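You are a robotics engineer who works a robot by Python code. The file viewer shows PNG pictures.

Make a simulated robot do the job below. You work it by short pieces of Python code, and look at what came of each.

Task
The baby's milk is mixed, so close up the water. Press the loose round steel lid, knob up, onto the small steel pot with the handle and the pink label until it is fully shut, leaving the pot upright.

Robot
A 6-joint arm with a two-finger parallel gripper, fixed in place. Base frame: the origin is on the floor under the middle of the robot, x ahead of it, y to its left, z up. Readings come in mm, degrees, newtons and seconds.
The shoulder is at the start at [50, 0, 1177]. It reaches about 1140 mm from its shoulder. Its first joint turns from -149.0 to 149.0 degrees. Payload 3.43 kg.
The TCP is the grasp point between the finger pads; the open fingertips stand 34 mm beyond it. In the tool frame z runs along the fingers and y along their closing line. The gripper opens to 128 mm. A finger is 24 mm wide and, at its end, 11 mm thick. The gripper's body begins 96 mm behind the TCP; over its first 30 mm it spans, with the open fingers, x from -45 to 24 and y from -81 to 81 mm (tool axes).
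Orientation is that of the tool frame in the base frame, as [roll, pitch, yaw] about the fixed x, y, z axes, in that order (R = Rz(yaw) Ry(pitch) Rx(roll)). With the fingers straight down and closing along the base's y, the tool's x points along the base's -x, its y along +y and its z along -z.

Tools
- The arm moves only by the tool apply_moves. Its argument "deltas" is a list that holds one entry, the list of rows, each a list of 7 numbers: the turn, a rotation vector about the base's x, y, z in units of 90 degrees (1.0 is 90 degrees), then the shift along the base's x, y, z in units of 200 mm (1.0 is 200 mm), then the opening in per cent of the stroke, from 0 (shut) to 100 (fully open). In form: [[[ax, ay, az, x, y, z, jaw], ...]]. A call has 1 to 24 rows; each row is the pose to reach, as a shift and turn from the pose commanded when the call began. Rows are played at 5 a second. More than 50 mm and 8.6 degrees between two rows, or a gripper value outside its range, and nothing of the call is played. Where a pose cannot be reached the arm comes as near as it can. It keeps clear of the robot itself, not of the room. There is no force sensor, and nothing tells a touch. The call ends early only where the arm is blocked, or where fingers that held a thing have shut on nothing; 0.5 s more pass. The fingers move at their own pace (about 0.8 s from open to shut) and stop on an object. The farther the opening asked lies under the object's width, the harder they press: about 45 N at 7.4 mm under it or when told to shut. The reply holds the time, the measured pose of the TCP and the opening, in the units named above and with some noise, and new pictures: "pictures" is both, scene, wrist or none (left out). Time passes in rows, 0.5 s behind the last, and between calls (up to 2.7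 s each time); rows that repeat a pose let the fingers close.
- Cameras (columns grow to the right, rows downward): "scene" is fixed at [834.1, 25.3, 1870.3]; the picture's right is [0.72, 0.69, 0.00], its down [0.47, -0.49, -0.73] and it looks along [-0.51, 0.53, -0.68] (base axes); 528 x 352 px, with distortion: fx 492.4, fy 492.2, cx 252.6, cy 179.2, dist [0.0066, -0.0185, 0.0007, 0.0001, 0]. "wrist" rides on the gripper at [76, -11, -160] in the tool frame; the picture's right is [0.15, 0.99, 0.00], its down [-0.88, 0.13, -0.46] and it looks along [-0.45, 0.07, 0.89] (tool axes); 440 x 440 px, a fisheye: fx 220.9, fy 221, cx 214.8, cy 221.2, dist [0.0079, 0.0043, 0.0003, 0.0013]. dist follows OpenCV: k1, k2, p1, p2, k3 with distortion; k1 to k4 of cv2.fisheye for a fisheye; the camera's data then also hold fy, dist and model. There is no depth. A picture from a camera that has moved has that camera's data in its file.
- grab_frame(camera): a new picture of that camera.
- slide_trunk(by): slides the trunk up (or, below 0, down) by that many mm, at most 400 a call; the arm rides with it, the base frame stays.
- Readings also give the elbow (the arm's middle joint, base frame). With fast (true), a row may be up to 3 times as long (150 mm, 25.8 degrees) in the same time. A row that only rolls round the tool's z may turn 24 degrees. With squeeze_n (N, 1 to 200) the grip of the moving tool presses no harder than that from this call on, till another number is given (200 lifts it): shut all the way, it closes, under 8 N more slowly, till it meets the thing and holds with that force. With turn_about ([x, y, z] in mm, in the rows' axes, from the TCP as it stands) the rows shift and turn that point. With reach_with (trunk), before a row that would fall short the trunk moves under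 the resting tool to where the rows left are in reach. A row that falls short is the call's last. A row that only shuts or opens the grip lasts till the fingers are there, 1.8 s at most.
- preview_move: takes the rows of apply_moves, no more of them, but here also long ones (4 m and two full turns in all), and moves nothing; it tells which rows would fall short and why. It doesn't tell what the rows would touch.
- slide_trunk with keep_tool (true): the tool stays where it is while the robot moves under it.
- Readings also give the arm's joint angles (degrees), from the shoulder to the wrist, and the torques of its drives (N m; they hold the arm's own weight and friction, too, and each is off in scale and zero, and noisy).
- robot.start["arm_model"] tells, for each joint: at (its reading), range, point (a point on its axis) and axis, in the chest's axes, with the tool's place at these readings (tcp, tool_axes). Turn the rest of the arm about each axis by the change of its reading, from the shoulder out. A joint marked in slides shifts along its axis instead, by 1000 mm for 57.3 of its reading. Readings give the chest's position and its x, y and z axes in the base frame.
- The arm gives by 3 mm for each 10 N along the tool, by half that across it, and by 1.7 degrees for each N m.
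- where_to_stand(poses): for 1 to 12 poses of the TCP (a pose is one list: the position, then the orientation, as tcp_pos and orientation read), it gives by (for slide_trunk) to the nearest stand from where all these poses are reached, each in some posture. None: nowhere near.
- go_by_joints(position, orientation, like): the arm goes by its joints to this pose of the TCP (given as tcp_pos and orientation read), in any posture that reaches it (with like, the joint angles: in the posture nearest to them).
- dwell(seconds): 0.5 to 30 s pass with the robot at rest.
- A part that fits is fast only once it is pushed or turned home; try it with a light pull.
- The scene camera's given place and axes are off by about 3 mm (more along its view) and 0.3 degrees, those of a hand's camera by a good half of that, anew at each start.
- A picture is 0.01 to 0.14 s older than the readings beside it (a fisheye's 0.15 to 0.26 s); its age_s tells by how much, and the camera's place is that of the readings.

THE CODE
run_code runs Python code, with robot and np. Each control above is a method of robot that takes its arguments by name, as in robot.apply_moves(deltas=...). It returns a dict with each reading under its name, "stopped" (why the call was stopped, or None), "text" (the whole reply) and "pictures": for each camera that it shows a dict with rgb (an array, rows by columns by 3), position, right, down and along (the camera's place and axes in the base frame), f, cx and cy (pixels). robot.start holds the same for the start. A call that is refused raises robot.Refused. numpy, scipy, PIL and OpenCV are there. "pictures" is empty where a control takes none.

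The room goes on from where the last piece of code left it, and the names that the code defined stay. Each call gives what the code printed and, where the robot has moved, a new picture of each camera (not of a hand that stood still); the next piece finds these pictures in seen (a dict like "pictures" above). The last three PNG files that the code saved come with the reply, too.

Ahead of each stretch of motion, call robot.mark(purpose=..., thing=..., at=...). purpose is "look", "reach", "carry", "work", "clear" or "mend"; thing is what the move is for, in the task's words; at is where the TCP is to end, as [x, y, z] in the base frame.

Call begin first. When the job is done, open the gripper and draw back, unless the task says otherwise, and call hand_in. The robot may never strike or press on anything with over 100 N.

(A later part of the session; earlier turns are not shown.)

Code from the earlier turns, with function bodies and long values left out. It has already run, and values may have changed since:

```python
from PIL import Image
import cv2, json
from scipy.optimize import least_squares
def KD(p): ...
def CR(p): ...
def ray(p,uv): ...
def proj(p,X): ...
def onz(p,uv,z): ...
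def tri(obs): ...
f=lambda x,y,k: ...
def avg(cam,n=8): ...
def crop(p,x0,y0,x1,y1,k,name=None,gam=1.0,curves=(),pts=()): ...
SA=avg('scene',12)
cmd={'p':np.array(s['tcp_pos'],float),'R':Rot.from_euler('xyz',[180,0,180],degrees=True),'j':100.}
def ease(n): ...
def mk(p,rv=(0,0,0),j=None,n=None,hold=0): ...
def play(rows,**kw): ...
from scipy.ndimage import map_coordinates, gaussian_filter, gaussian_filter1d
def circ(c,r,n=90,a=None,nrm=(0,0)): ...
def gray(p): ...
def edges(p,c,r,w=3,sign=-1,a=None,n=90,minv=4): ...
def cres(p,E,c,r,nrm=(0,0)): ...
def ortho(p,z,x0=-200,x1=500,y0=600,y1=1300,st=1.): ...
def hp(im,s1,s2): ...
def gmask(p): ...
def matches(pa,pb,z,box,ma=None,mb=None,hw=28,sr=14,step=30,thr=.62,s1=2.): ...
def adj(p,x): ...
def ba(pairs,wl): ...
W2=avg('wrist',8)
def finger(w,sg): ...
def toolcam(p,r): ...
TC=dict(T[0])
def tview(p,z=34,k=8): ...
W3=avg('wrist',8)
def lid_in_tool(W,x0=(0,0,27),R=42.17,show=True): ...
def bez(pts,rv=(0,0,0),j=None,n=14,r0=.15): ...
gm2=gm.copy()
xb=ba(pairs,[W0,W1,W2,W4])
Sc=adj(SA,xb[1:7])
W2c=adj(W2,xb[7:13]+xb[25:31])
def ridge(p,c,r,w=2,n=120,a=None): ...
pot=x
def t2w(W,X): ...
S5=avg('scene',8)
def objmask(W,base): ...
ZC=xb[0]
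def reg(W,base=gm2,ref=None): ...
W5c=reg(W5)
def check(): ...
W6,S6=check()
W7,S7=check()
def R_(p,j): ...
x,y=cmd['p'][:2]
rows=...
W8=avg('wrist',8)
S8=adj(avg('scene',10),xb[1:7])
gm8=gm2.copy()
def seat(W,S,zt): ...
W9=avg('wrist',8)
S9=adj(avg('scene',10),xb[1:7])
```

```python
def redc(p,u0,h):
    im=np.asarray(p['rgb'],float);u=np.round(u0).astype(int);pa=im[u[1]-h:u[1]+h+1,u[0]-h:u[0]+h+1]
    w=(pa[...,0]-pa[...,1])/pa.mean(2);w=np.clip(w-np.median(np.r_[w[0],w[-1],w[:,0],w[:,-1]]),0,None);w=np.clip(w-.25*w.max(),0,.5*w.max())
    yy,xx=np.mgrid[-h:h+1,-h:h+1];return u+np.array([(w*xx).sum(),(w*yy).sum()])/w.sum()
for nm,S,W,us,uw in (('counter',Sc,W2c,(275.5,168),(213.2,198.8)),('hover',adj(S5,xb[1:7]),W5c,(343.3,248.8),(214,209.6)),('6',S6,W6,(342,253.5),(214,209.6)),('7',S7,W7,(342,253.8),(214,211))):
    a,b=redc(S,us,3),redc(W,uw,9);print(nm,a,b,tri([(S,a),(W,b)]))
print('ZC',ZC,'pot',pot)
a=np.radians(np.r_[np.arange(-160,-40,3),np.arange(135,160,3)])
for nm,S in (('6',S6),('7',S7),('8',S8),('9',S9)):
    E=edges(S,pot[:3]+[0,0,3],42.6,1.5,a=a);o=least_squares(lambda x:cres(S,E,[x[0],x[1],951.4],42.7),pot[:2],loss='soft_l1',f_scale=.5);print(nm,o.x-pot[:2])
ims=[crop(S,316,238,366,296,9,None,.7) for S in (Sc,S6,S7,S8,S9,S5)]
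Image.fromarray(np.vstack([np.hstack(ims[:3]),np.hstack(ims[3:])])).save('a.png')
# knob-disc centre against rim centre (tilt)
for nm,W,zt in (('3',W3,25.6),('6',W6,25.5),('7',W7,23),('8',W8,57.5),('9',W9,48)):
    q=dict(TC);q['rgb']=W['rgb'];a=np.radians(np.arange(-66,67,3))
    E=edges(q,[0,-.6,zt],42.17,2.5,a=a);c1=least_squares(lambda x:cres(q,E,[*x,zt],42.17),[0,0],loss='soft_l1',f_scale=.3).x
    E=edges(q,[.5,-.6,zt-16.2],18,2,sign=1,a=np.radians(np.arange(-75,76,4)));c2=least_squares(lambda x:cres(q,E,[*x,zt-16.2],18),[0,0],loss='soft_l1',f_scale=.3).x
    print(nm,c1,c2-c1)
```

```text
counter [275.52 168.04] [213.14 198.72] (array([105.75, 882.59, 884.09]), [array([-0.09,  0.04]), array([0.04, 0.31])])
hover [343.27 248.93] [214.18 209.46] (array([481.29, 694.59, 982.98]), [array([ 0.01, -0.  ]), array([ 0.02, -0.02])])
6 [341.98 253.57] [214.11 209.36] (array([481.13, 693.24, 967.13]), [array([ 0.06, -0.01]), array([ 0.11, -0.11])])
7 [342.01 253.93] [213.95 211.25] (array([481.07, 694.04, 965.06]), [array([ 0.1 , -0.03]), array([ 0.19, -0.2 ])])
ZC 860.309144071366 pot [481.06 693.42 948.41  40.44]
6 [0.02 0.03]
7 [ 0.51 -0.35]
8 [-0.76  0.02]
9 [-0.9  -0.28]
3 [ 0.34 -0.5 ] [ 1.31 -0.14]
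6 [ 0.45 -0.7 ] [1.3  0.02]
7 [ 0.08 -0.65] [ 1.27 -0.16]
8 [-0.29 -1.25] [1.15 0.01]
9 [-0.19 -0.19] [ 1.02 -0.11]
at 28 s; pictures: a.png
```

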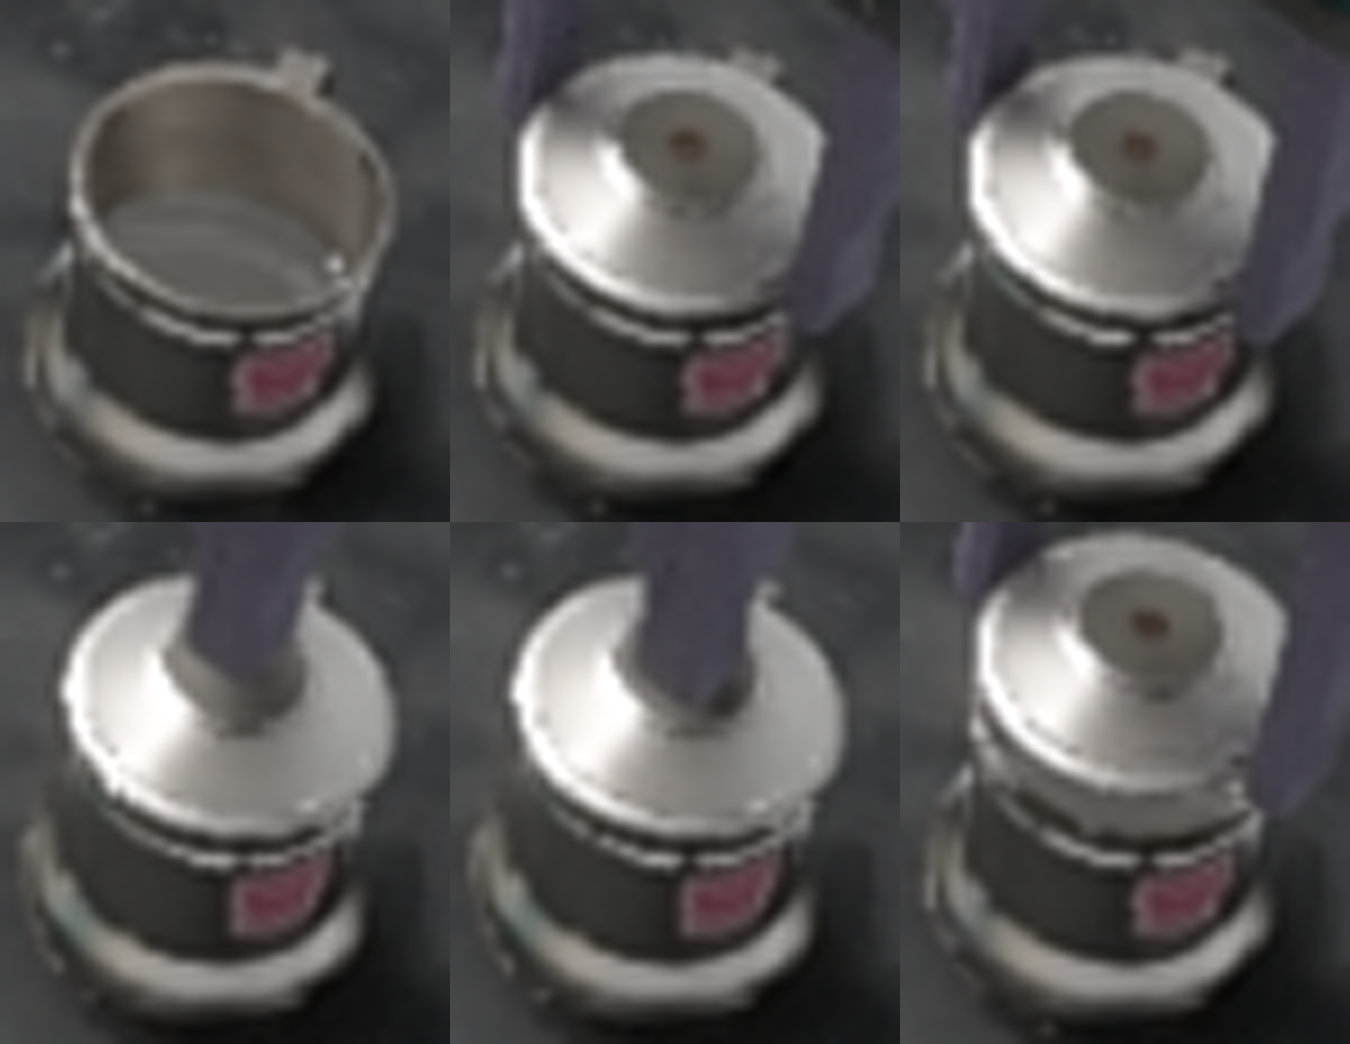

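```python
x,y=479.2,693.1
robot.mark(purpose='reach',thing='rim of the lid',at=[x,y,982.5])
rows=[R_([x,y,992],0),R_([x,y,1003],0),R_([x,y,1006],25),R_([x,y,1006],52),R_([x,y,1002],76),R_([x,y,994],76),R_([x,y,986],76),R_([x,y,982.5],76),R_([x,y,982.5],0),R_([x,y,982.5],0)]
r=play(rows,squeeze_n=10)
W10,S10=check()
```

```text
time: 31.5
tcp_pos: [479.7, 694.8, 981.7]
orientation: [179.9, 0.0, -91.2]
gripper_width: 83.2
joint angles: [-58.2, 93.6, 0.0, 17.1, 0.0, -93.6, -30.6]
joint torques: [2.81, 31.86, 0.26, 1.06, -0.38, -0.2, -0.12]
elbow: [428.7, 607.2, 1220.2]
joints allow a turn about the tool's z of: [200.0, -140.0]
trunk travel left (down, up): [-652.0, 58.0]
chest position: [0.1, 0.4, 1177.3]
chest axes: [[1.0, 0.0, 0.0002], [0.0, 1.0, -0.0001], [-0.0002, 0.0001, 1.0]]
stopped None cmd [479.2 693.1 982.5]
lid in tool [ 0.25 -0.69 28.83] 0.3361010280331887 80
dot [215.29 205.6 ] [ 3.29  0.13 12.63] offset [  3.04   0.82 -16.2 ]
reg 86 0.09407298859043323 [ 0.7  -0.73 -0.9 ]
tcp [480.69 693.62 981.15] lid [481.35 693.29 952.32] lid-pot [ 0.29 -0.13  3.92] axis [  -0.08   -0.21 -100.  ]
at 32 s; pictures: scene, wrist, c.png, b.png
```

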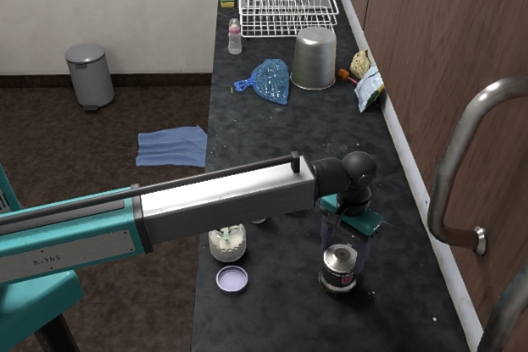

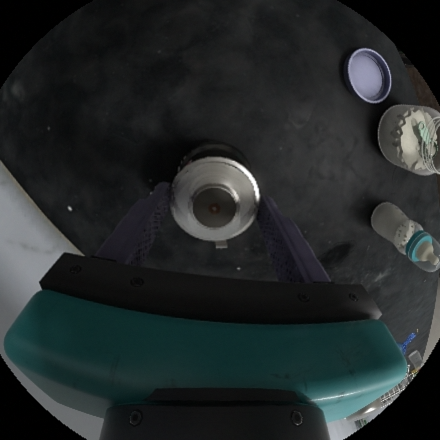

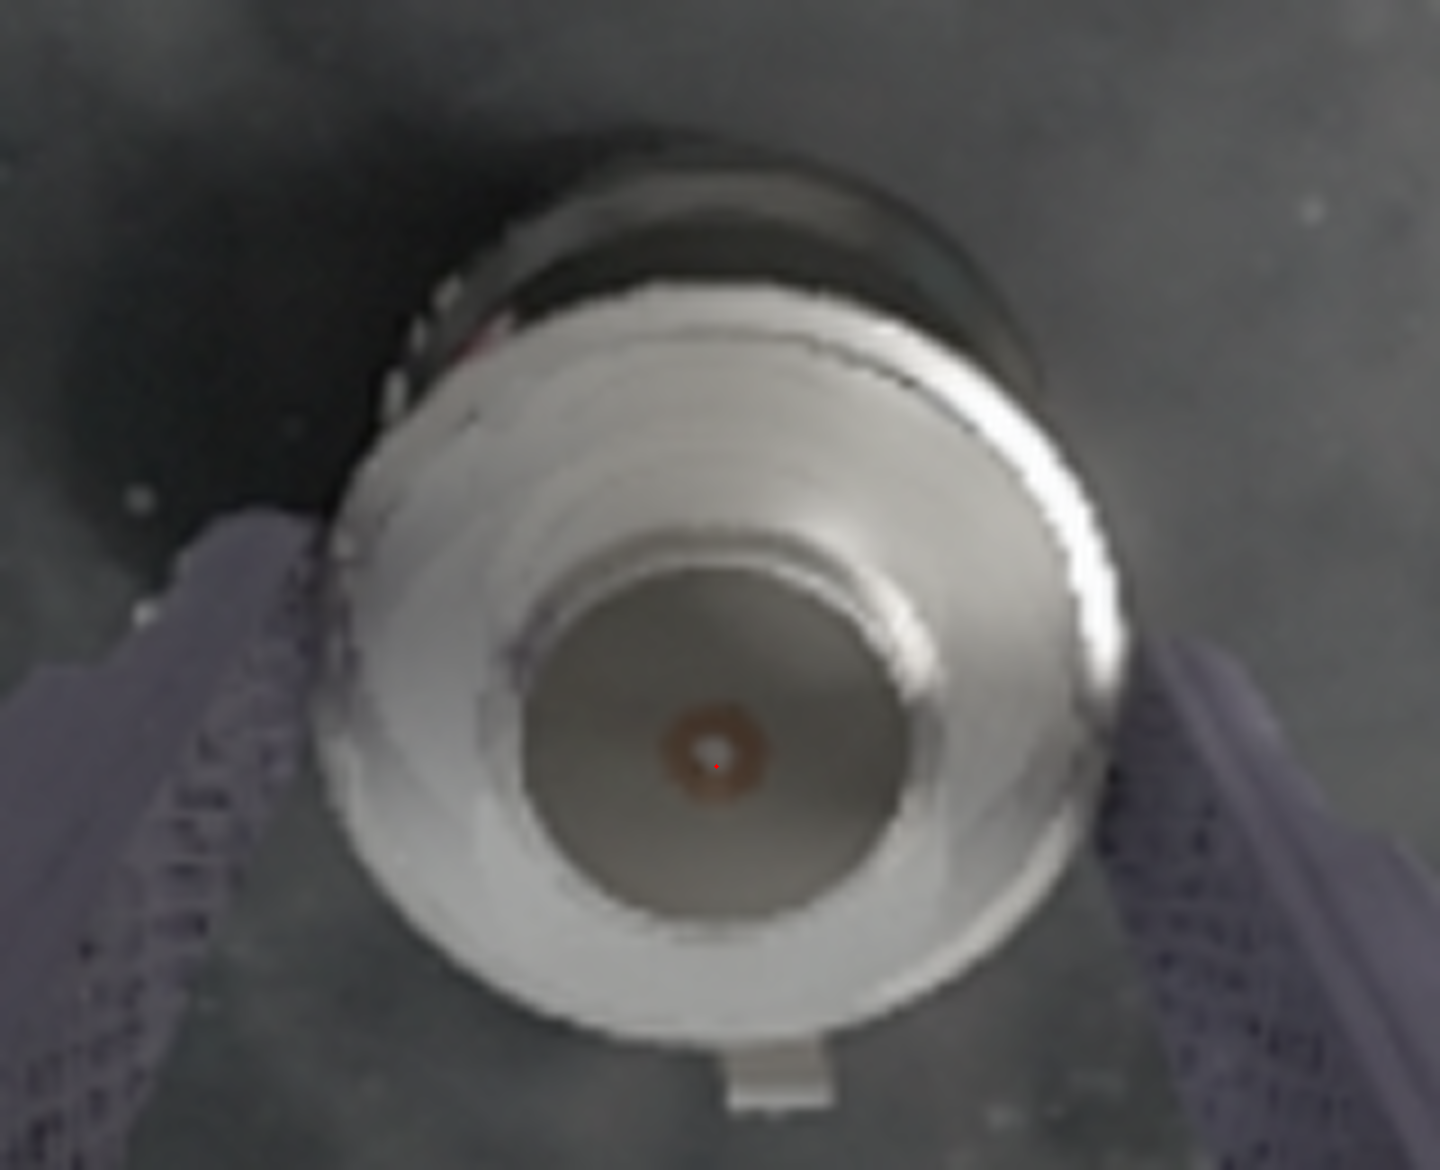

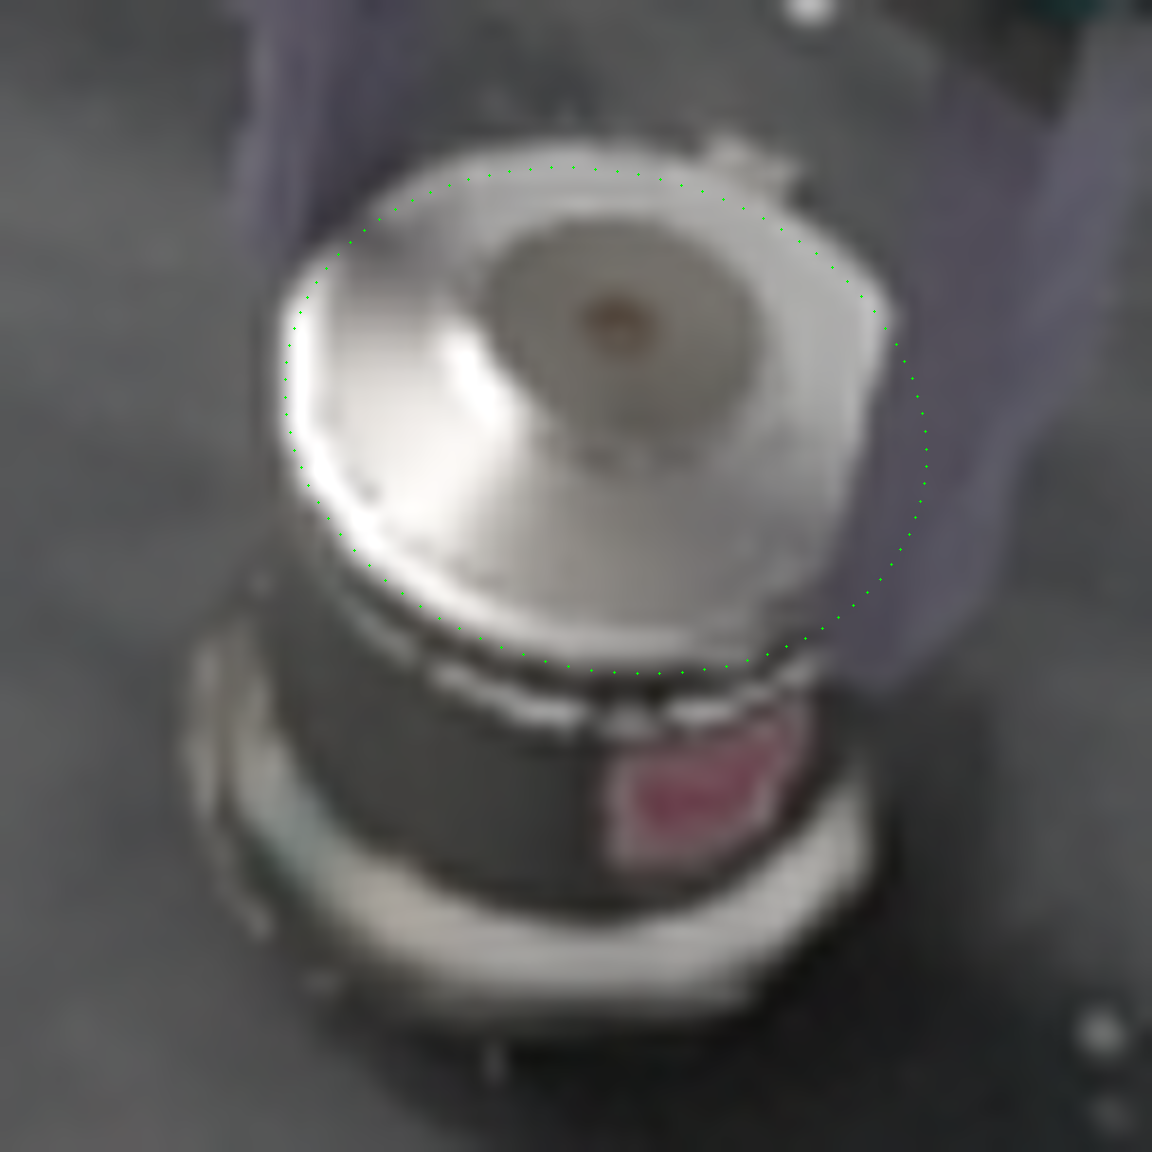

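```python
robot.mark(purpose='work',thing='round steel lid',at=[479.0,693.1,988.5])
r=play(mk([479.0,693.1,988.5],n=3))
W11,S11=check()
def shift(A,B,box):
    x0,y0,x1,y1=box;a,b=gaussian_filter(gray(A),.7),gaussian_filter(gray(B),.7);yy,xx=np.mgrid[y0:y1,x0:x1]
    return least_squares(lambda t:(map_coordinates(b,[yy+t[1],xx+t[0]],order=3)*t[2]+t[3]-a[y0:y1,x0:x1]).ravel(),[0,0,1,0]).x[:2]
for nm,bx in (('lid',(331,245,353,264)),('label',(339,277,353,286)),('foot',(322,283,352,296))): print(nm,shift(S10,S11,bx))
Image.fromarray(np.hstack([crop(S,314,236,368,300,13,None,.7) for S in (S10,S11)])).save('a.png')
```

```text
time: 32.6
tcp_pos: [480.4, 693.3, 987.9]
orientation: [-180.0, -0.1, -91.2]
gripper_width: 83.2
joint angles: [-58.2, 94.0, 0.0, 17.1, -0.1, -94.1, -30.6]
joint torques: [2.03, 33.08, 0.88, 1.99, 0.04, -0.1, -0.1]
elbow: [428.6, 609.4, 1231.0]
joints allow a turn about the tool's z of: [200.0, -140.0]
trunk travel left (down, up): [-652.0, 58.0]
chest position: [0.2, 0.4, 1177.2]
chest axes: [[1.0, 0.0, 0.0001], [0.0, 1.0, -0.0001], [-0.0001, 0.0001, 1.0]]
stopped None cmd [479.  693.1 988.5]
lid in tool [ 0.19 -0.67 28.91] 0.2668501285008011 79
dot [215.43 205.72] [ 3.16  0.28 12.71] offset [  2.97   0.96 -16.2 ]
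reg 83 0.0891298199958328 [ 0.75 -0.1   1.1 ]
tcp [480.71 693.41 987.88] lid [481.38 693.09 958.98] lid-pot [ 0.32 -0.33 10.57] axis [   0.02   -0.41 -100.  ]
lid [ 0.36 -1.7 ]
label [-0.04  0.14]
foot [0.01 0.07]
at 33 s; pictures: scene, wrist, c.png, b.png, a.png
```

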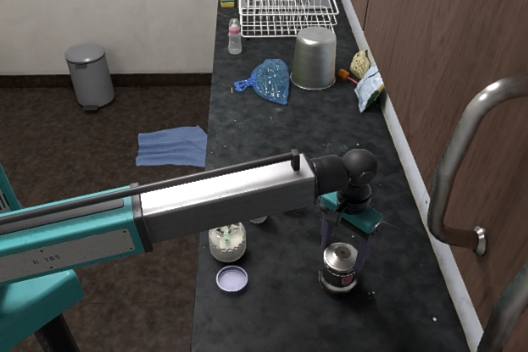

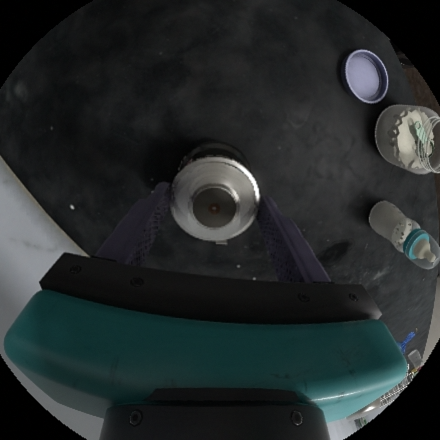

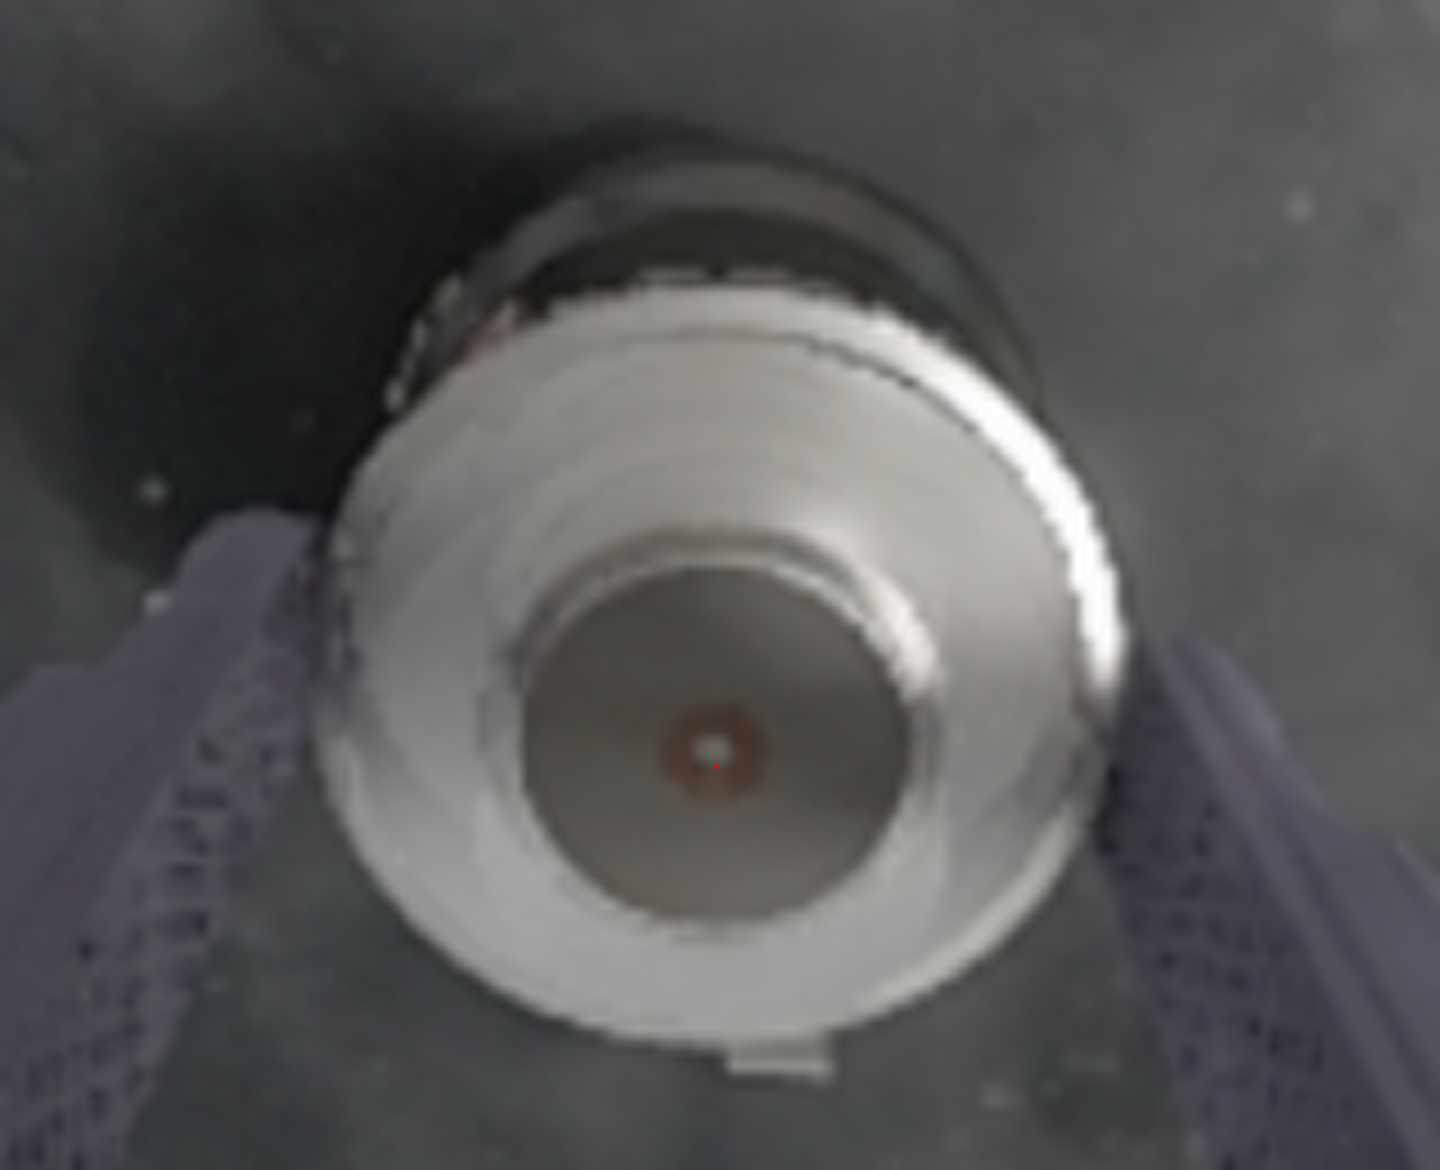

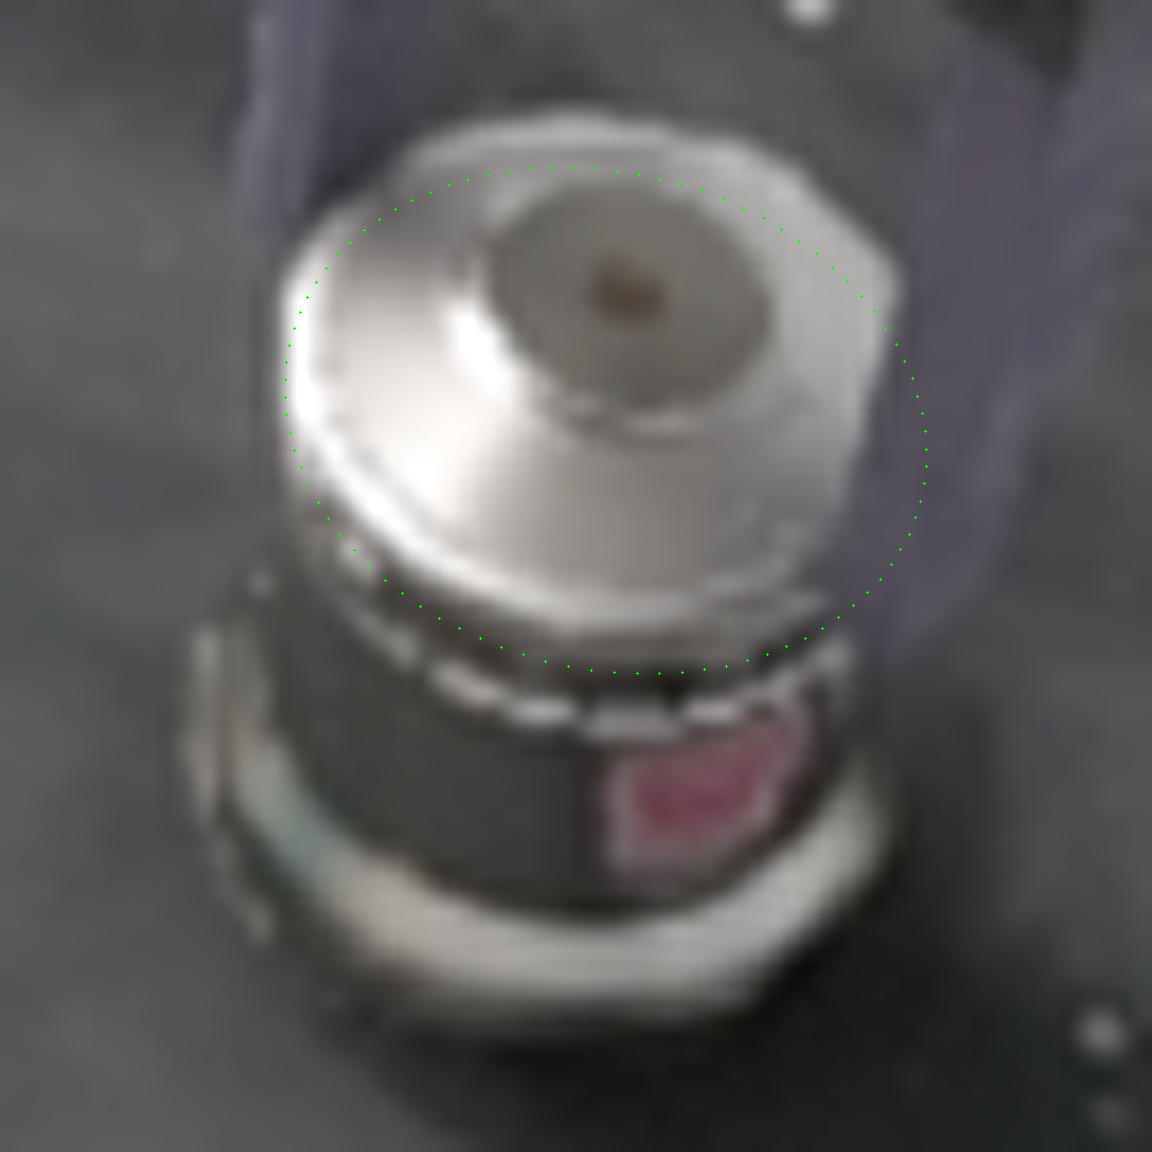

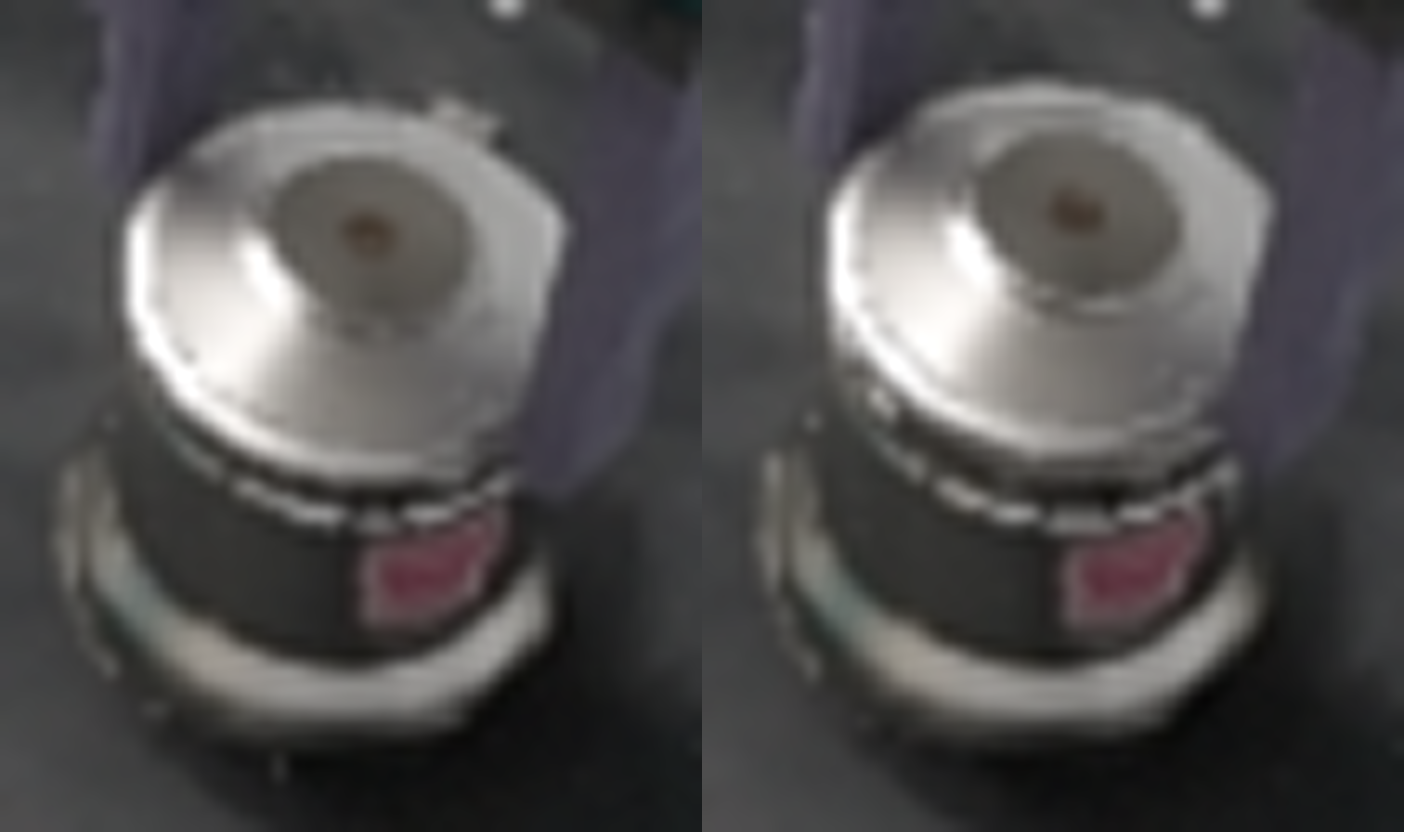

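```python
def fitarc(W,zt,a):
    q=dict(TC);q['rgb']=W['rgb'];x=np.array([0,-.6,zt],float)
    for w in (3,2):
        E=edges(q,x,42.17,w,a=np.radians(a));x=least_squares(lambda x:cres(q,E,x,42.17),x,loss='soft_l1',f_scale=.3).x
    return x
aU=np.arange(-115,116,3);aS=np.r_[np.arange(-66,67,3),np.arange(128,233,3)]
print('W2 std',fitarc(W2,49,aS),'upper',fitarc(W2,49,aU))
for nm,W,zt in (('6',W6,25.5),('7',W7,23),('10',W10,28.8),('11',W11,28.9)):
    L=t2w(W,fitarc(W,zt,aS))
    # handle's end, on a fixed plane
    d=np.array([np.cos(np.radians(104)),np.sin(np.radians(104)),0]);n=np.array([-d[1],d[0],0]);t=np.arange(50,68,.05)
    pr=np.mean([map_coordinates(gray(W),proj(W,np.r_[pot[:2],940]+t[:,None]*d+k*n)[:,::-1].T,order=3) for k in np.arange(-3,3.1,.5)],0)
    print(nm,'lid-pot',L-pot[:3],'handle end',t[np.argmin(np.where(t>56,np.gradient(pr),0))])
for nm,S in (('6',S6),('7',S7),('8',S8),('9',S9),('10',S10),('11',S11)):
    print(nm,'label',shift(S6,S,(339,277,351,286)),'foot',shift(S6,S,(322,283,352,296)),'lid near edge',shift(S6,S,(328,266,348,274)))
```

```text
W2 std [ 0.74 -1.37 48.98] upper [ 0.65 -1.3  49.69]
6 lid-pot [0.34 0.01 3.94] handle end 59.09999999999948
7 lid-pot [0.31 0.33 2.65] handle end 60.19999999999942
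10 lid-pot [ 0.26 -0.1   3.88] handle end 59.29999999999947
11 lid-pot [ 0.32 -0.34 10.61] handle end 58.04999999999954
6 label [0. 0.] foot [0. 0.] lid near edge [0. 0.]
7 label [-0.02  0.01] foot [-0.02  0.01] lid near edge [0.   0.18]
8 label [-0.28  0.01] foot [-0.36 -0.01] lid near edge [-0.62 -0.32]
9 label [-0.3   0.02] foot [-0.38  0.01] lid near edge [-0.55 -0.23]
10 label [-0.18  0.14] foot [-0.26  0.16] lid near edge [-0.26  0.05]
11 label [-0.21  0.24] foot [-0.26  0.23] lid near edge [ 0.25 -1.61]
at 33 s; pictures: none, as the robot has not moved
```

```python
robot.mark(purpose='mend',thing='round steel lid',at=[478.9,692.7,1016])
r=play(mk([478.9,692.7,1016],n=4))
W12,S12=check()
print('label',shift(SA,S12,(339,277,351,286)),'foot',shift(SA,S12,(322,283,352,296)))
sh=(shift(SA,S12,(339,277,351,286))+shift(SA,S12,(322,283,352,296)))/2
dp=onz(Sc,[np.array([341,280])+sh],900)[0]-onz(Sc,[(341,280)],900)[0];print('pot shift',dp)
crop(W12,165,130,265,200,14,'c.png',.6,curves=[circ(pot[:3]+dp,40.44)])
crop(S12,308,222,376,298,16,'b.png',.6)
```

```text
time: 34.2
tcp_pos: [479.2, 694.4, 1015.1]
orientation: [-180.0, -0.1, -91.2]
gripper_width: 83.2
joint angles: [-58.3, 95.9, 0.0, 17.2, -0.1, -95.9, -30.5]
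joint torques: [2.02, 32.94, 0.31, 2.57, 0.0, -0.17, -0.11]
elbow: [425.9, 610.6, 1251.2]
joints allow a turn about the tool's z of: [200.0, -140.0]
trunk travel left (down, up): [-652.0, 58.0]
chest position: [0.2, 0.4, 1177.2]
chest axes: [[1.0, 0.0, 0.0001], [0.0, 1.0, -0.0001], [-0.0001, 0.0001, 1.0]]
stopped None cmd [ 478.9  692.7 1016. ]
lid in tool [ 0.13 -0.64 28.95] 0.3573424472643518 80
dot [215.33 205.72] [ 3.13  0.2  12.75] offset [  3.     0.84 -16.2 ]
reg 84 0.08314669776622452 [ 0.01 -0.48  0.83]
tcp [ 479.59  693.18 1014.99] lid [480.24 692.93 986.04] lid-pot [-0.82 -0.48 37.63] axis [   0.03   -0.33 -100.  ]
label [-0.16  0.24] foot [-0.24  0.24]
pot shift [ 0.07 -0.89  0.  ]
at 35 s; pictures: scene, wrist, c.png, b.png
```

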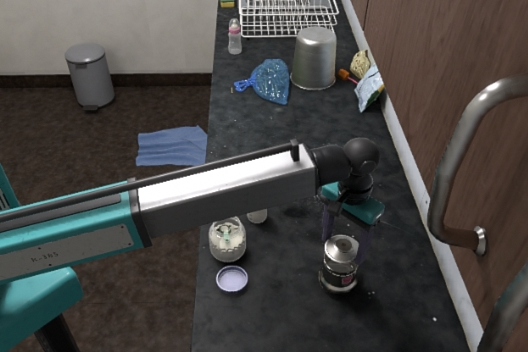

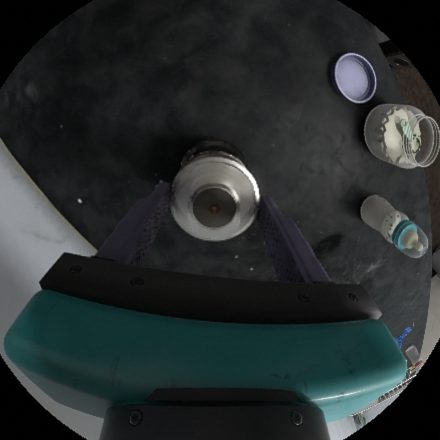

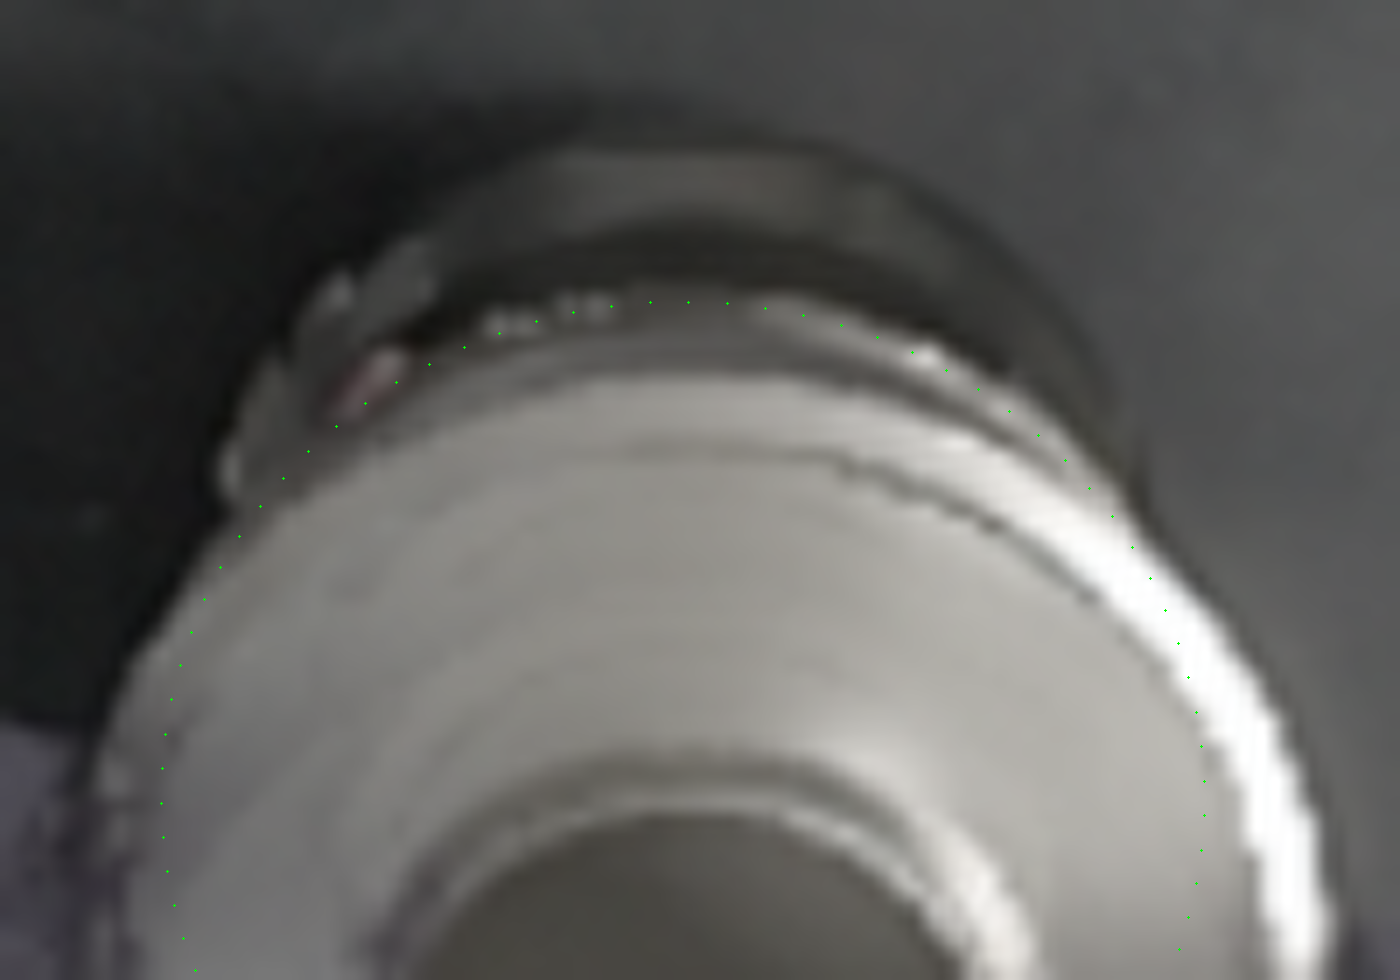

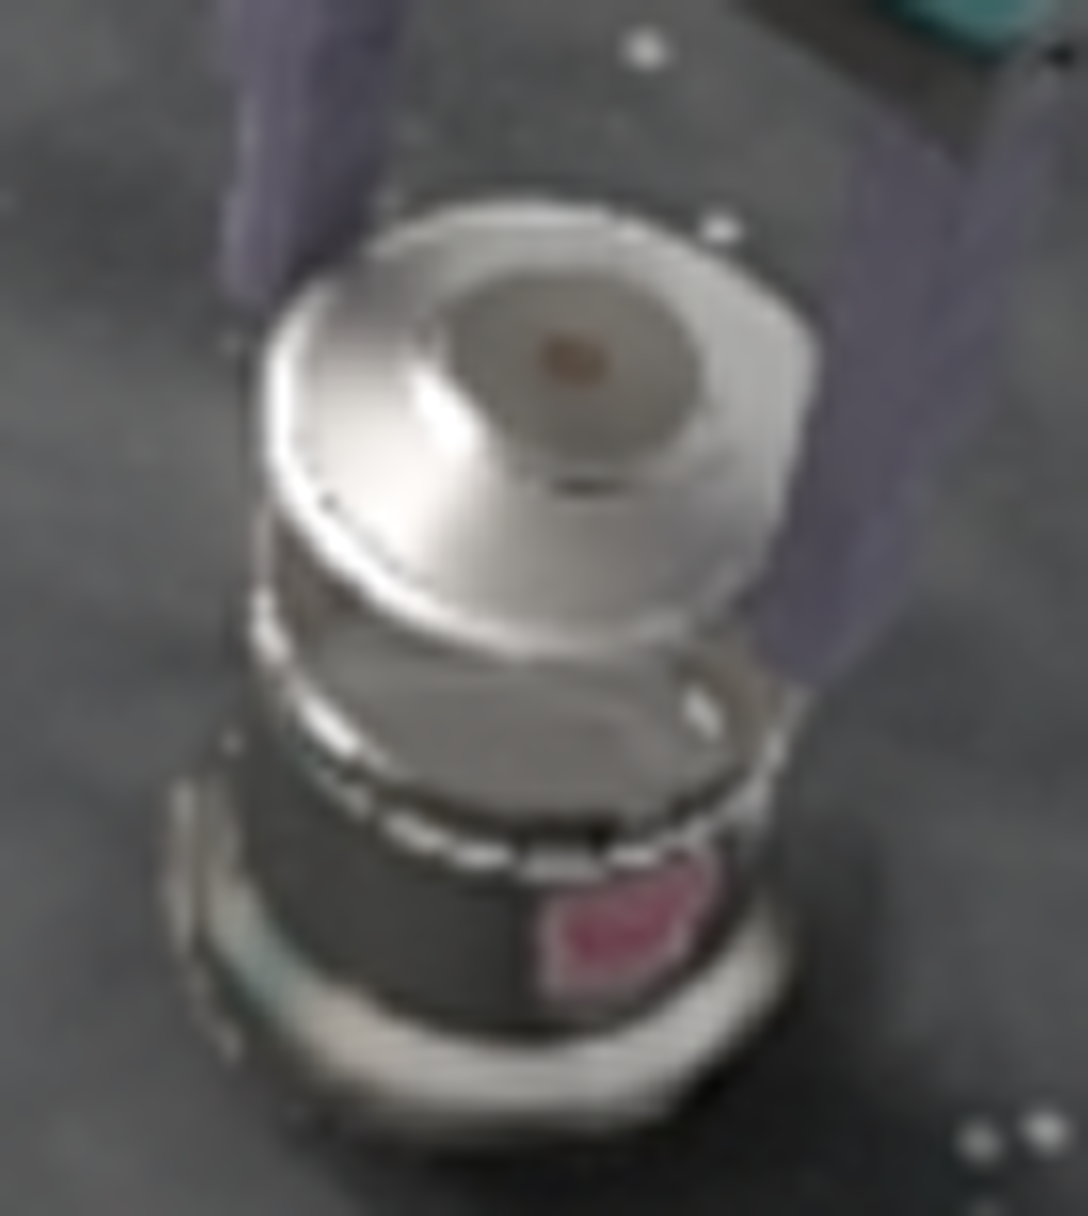

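```python
robot.mark(purpose='mend',thing='round steel lid',at=[479.3,692.5,981.3])
x,y=479.3,692.5
r=play([R_([x,y,z],0) for z in (1011,1002,994,989,986,984,982.5,981.3)])
W13,S13=check()
for nm,S in (('13',S13),):
    print(nm,'label',shift(S12,S,(339,277,351,286)),'foot',shift(S12,S,(322,283,352,296)))
```

```text
time: 36.3
tcp_pos: [479.6, 693.4, 982.4]
orientation: [-180.0, 0.0, -91.2]
gripper_width: 83.2
joint angles: [-58.2, 93.6, 0.0, 17.1, -0.1, -93.6, -30.6]
joint torques: [2.06, 29.55, 0.55, 1.57, -0.04, 0.05, -0.03]
elbow: [428.8, 611.0, 1224.6]
joints allow a turn about the tool's z of: [200.0, -140.0]
trunk travel left (down, up): [-652.0, 58.0]
chest position: [0.1, 0.3, 1177.3]
chest axes: [[1.0, 0.0, 0.0002], [0.0, 1.0, 0.0], [-0.0002, 0.0, 1.0]]
stopped None cmd [479.3 692.5 981.3]
lid in tool [ 0.2  -0.67 28.87] 0.2498730325265784 80
dot [215.29 205.62] [ 3.25  0.14 12.67] offset [  3.05   0.81 -16.2 ]
reg 86 0.08823491986581189 [ 0.18 -0.63 -1.63]
tcp [480.84 692.97 981.04] lid [481.5  692.66 952.17] lid-pot [ 0.45 -0.75  3.76] axis [   0.02   -0.3  -100.  ]
13 label [ 0.02 -0.01] foot [0.01 0.  ]
at 37 s; pictures: scene, wrist, c.png, b.png
```

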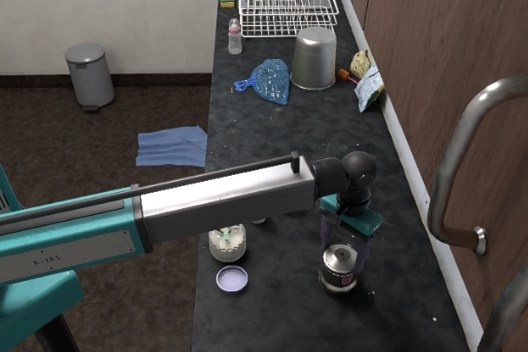

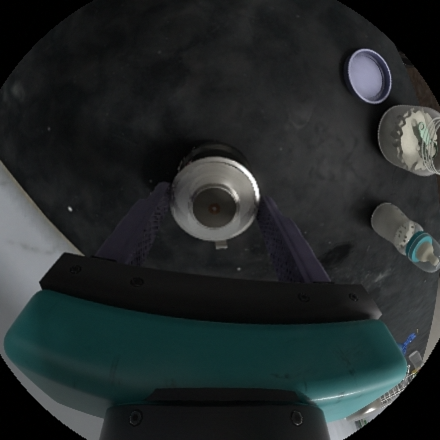

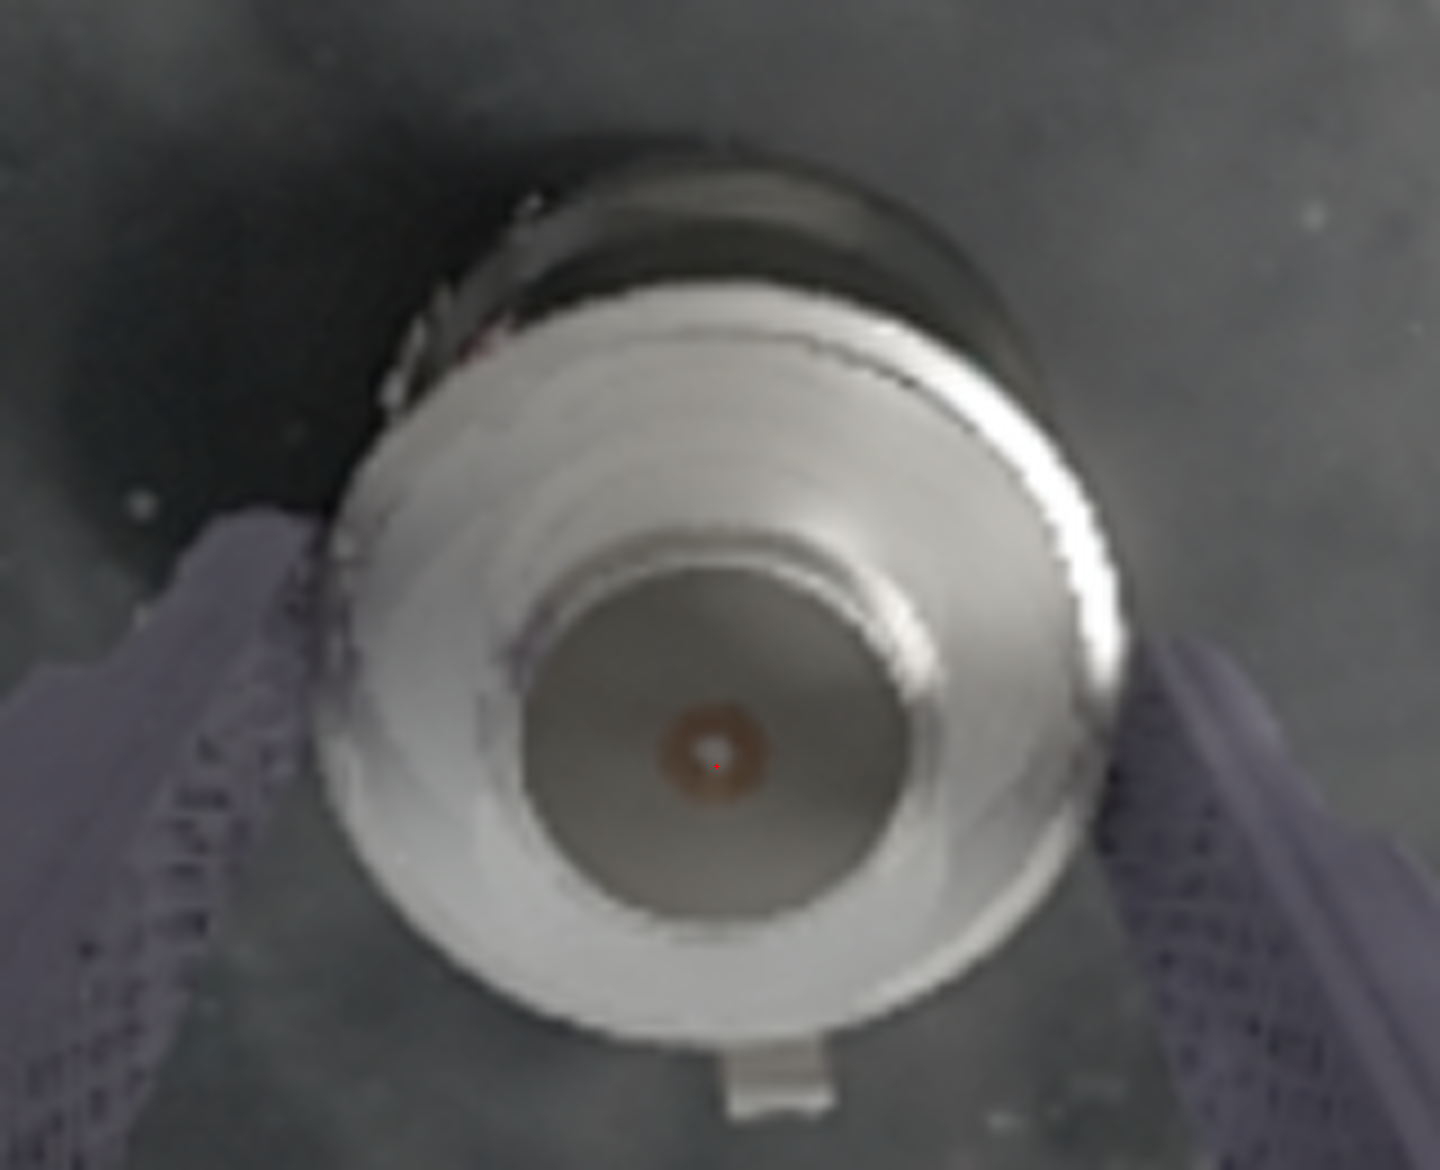

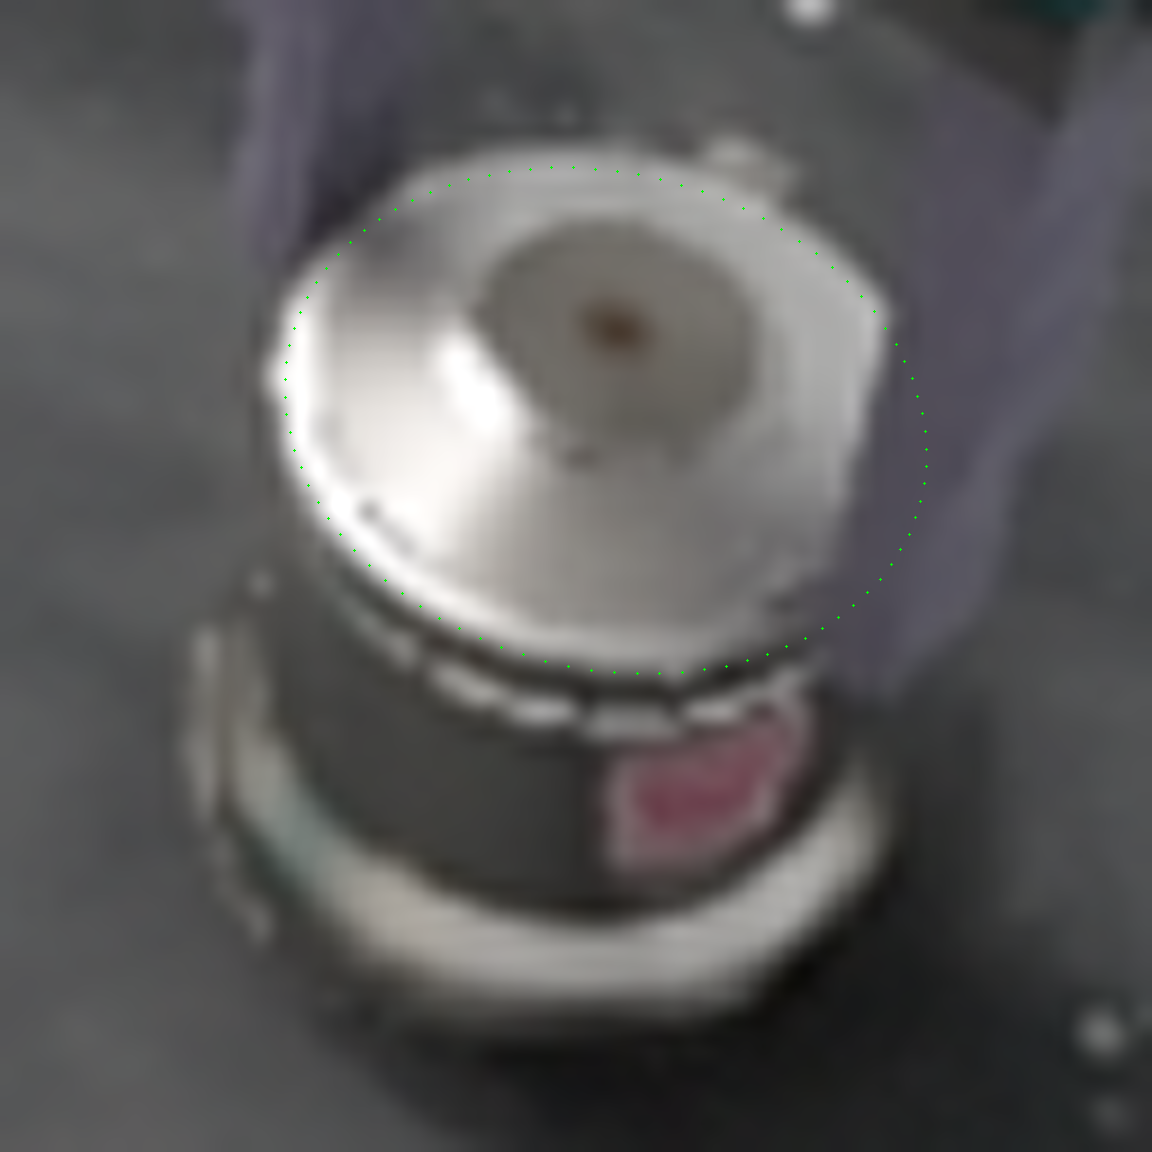

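```python
x,y=cmd['p'][:2]
robot.mark(purpose='reach',thing='knob of the lid',at=[479.8,692.4,1010])
rows=[R_([x,y,981.3],76),R_([x,y,987],76),R_([x+.3,y,999],76),R_([479.8,692.4,1008],64),R_([479.8,692.4,1010],45),R_([479.8,692.4,1010],0)]
r=play(rows,squeeze_n=20)
W14=avg('wrist',8);S14=adj(avg('scene',10),xb[1:7])
W14c,Lw14=seat(W14,S14,57)
print('label',shift(S12,S14,(339,277,351,286)),'foot',shift(S12,S14,(322,283,352,296)))
crop(W14,135,115,295,255,7,'c.png',.6)
```

```text
time: 43.5
tcp_pos: [481.1, 693.4, 1010.7]
orientation: [179.9, 0.1, -91.2]
gripper_width: 0.0
joint angles: [-58.1, 95.5, 0.0, 17.2, 0.1, -95.4, -30.7]
joint torques: [1.83, 31.82, 0.17, 2.51, -0.01, 0.08, -0.05]
elbow: [429.5, 606.7, 1246.6]
joints allow a turn about the tool's z of: [200.0, -140.0]
trunk travel left (down, up): [-652.0, 58.0]
chest position: [0.2, 0.4, 1177.2]
chest axes: [[1.0, 0.0, 0.0001], [0.0, 1.0, -0.0001], [-0.0001, 0.0001, 1.0]]
stopped None cmd [ 479.8  692.4 1010. ]
reg 83 0.08392459018952536 [ 0.53  0.47 -0.67]
lid in tool [ 0.05  0.09 57.03] 0.19500331118377626 tcp [ 481.47  692.83 1009.13] lid-pot (wrist) [ 0.26 -0.65  3.7 ]
lid-pot (both) [ 0.15 -0.54  2.88] [42.25 42.69]
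label [ 0.   -0.01] foot [ 0. -0.]
at 44 s; pictures: scene, wrist, c.png
```

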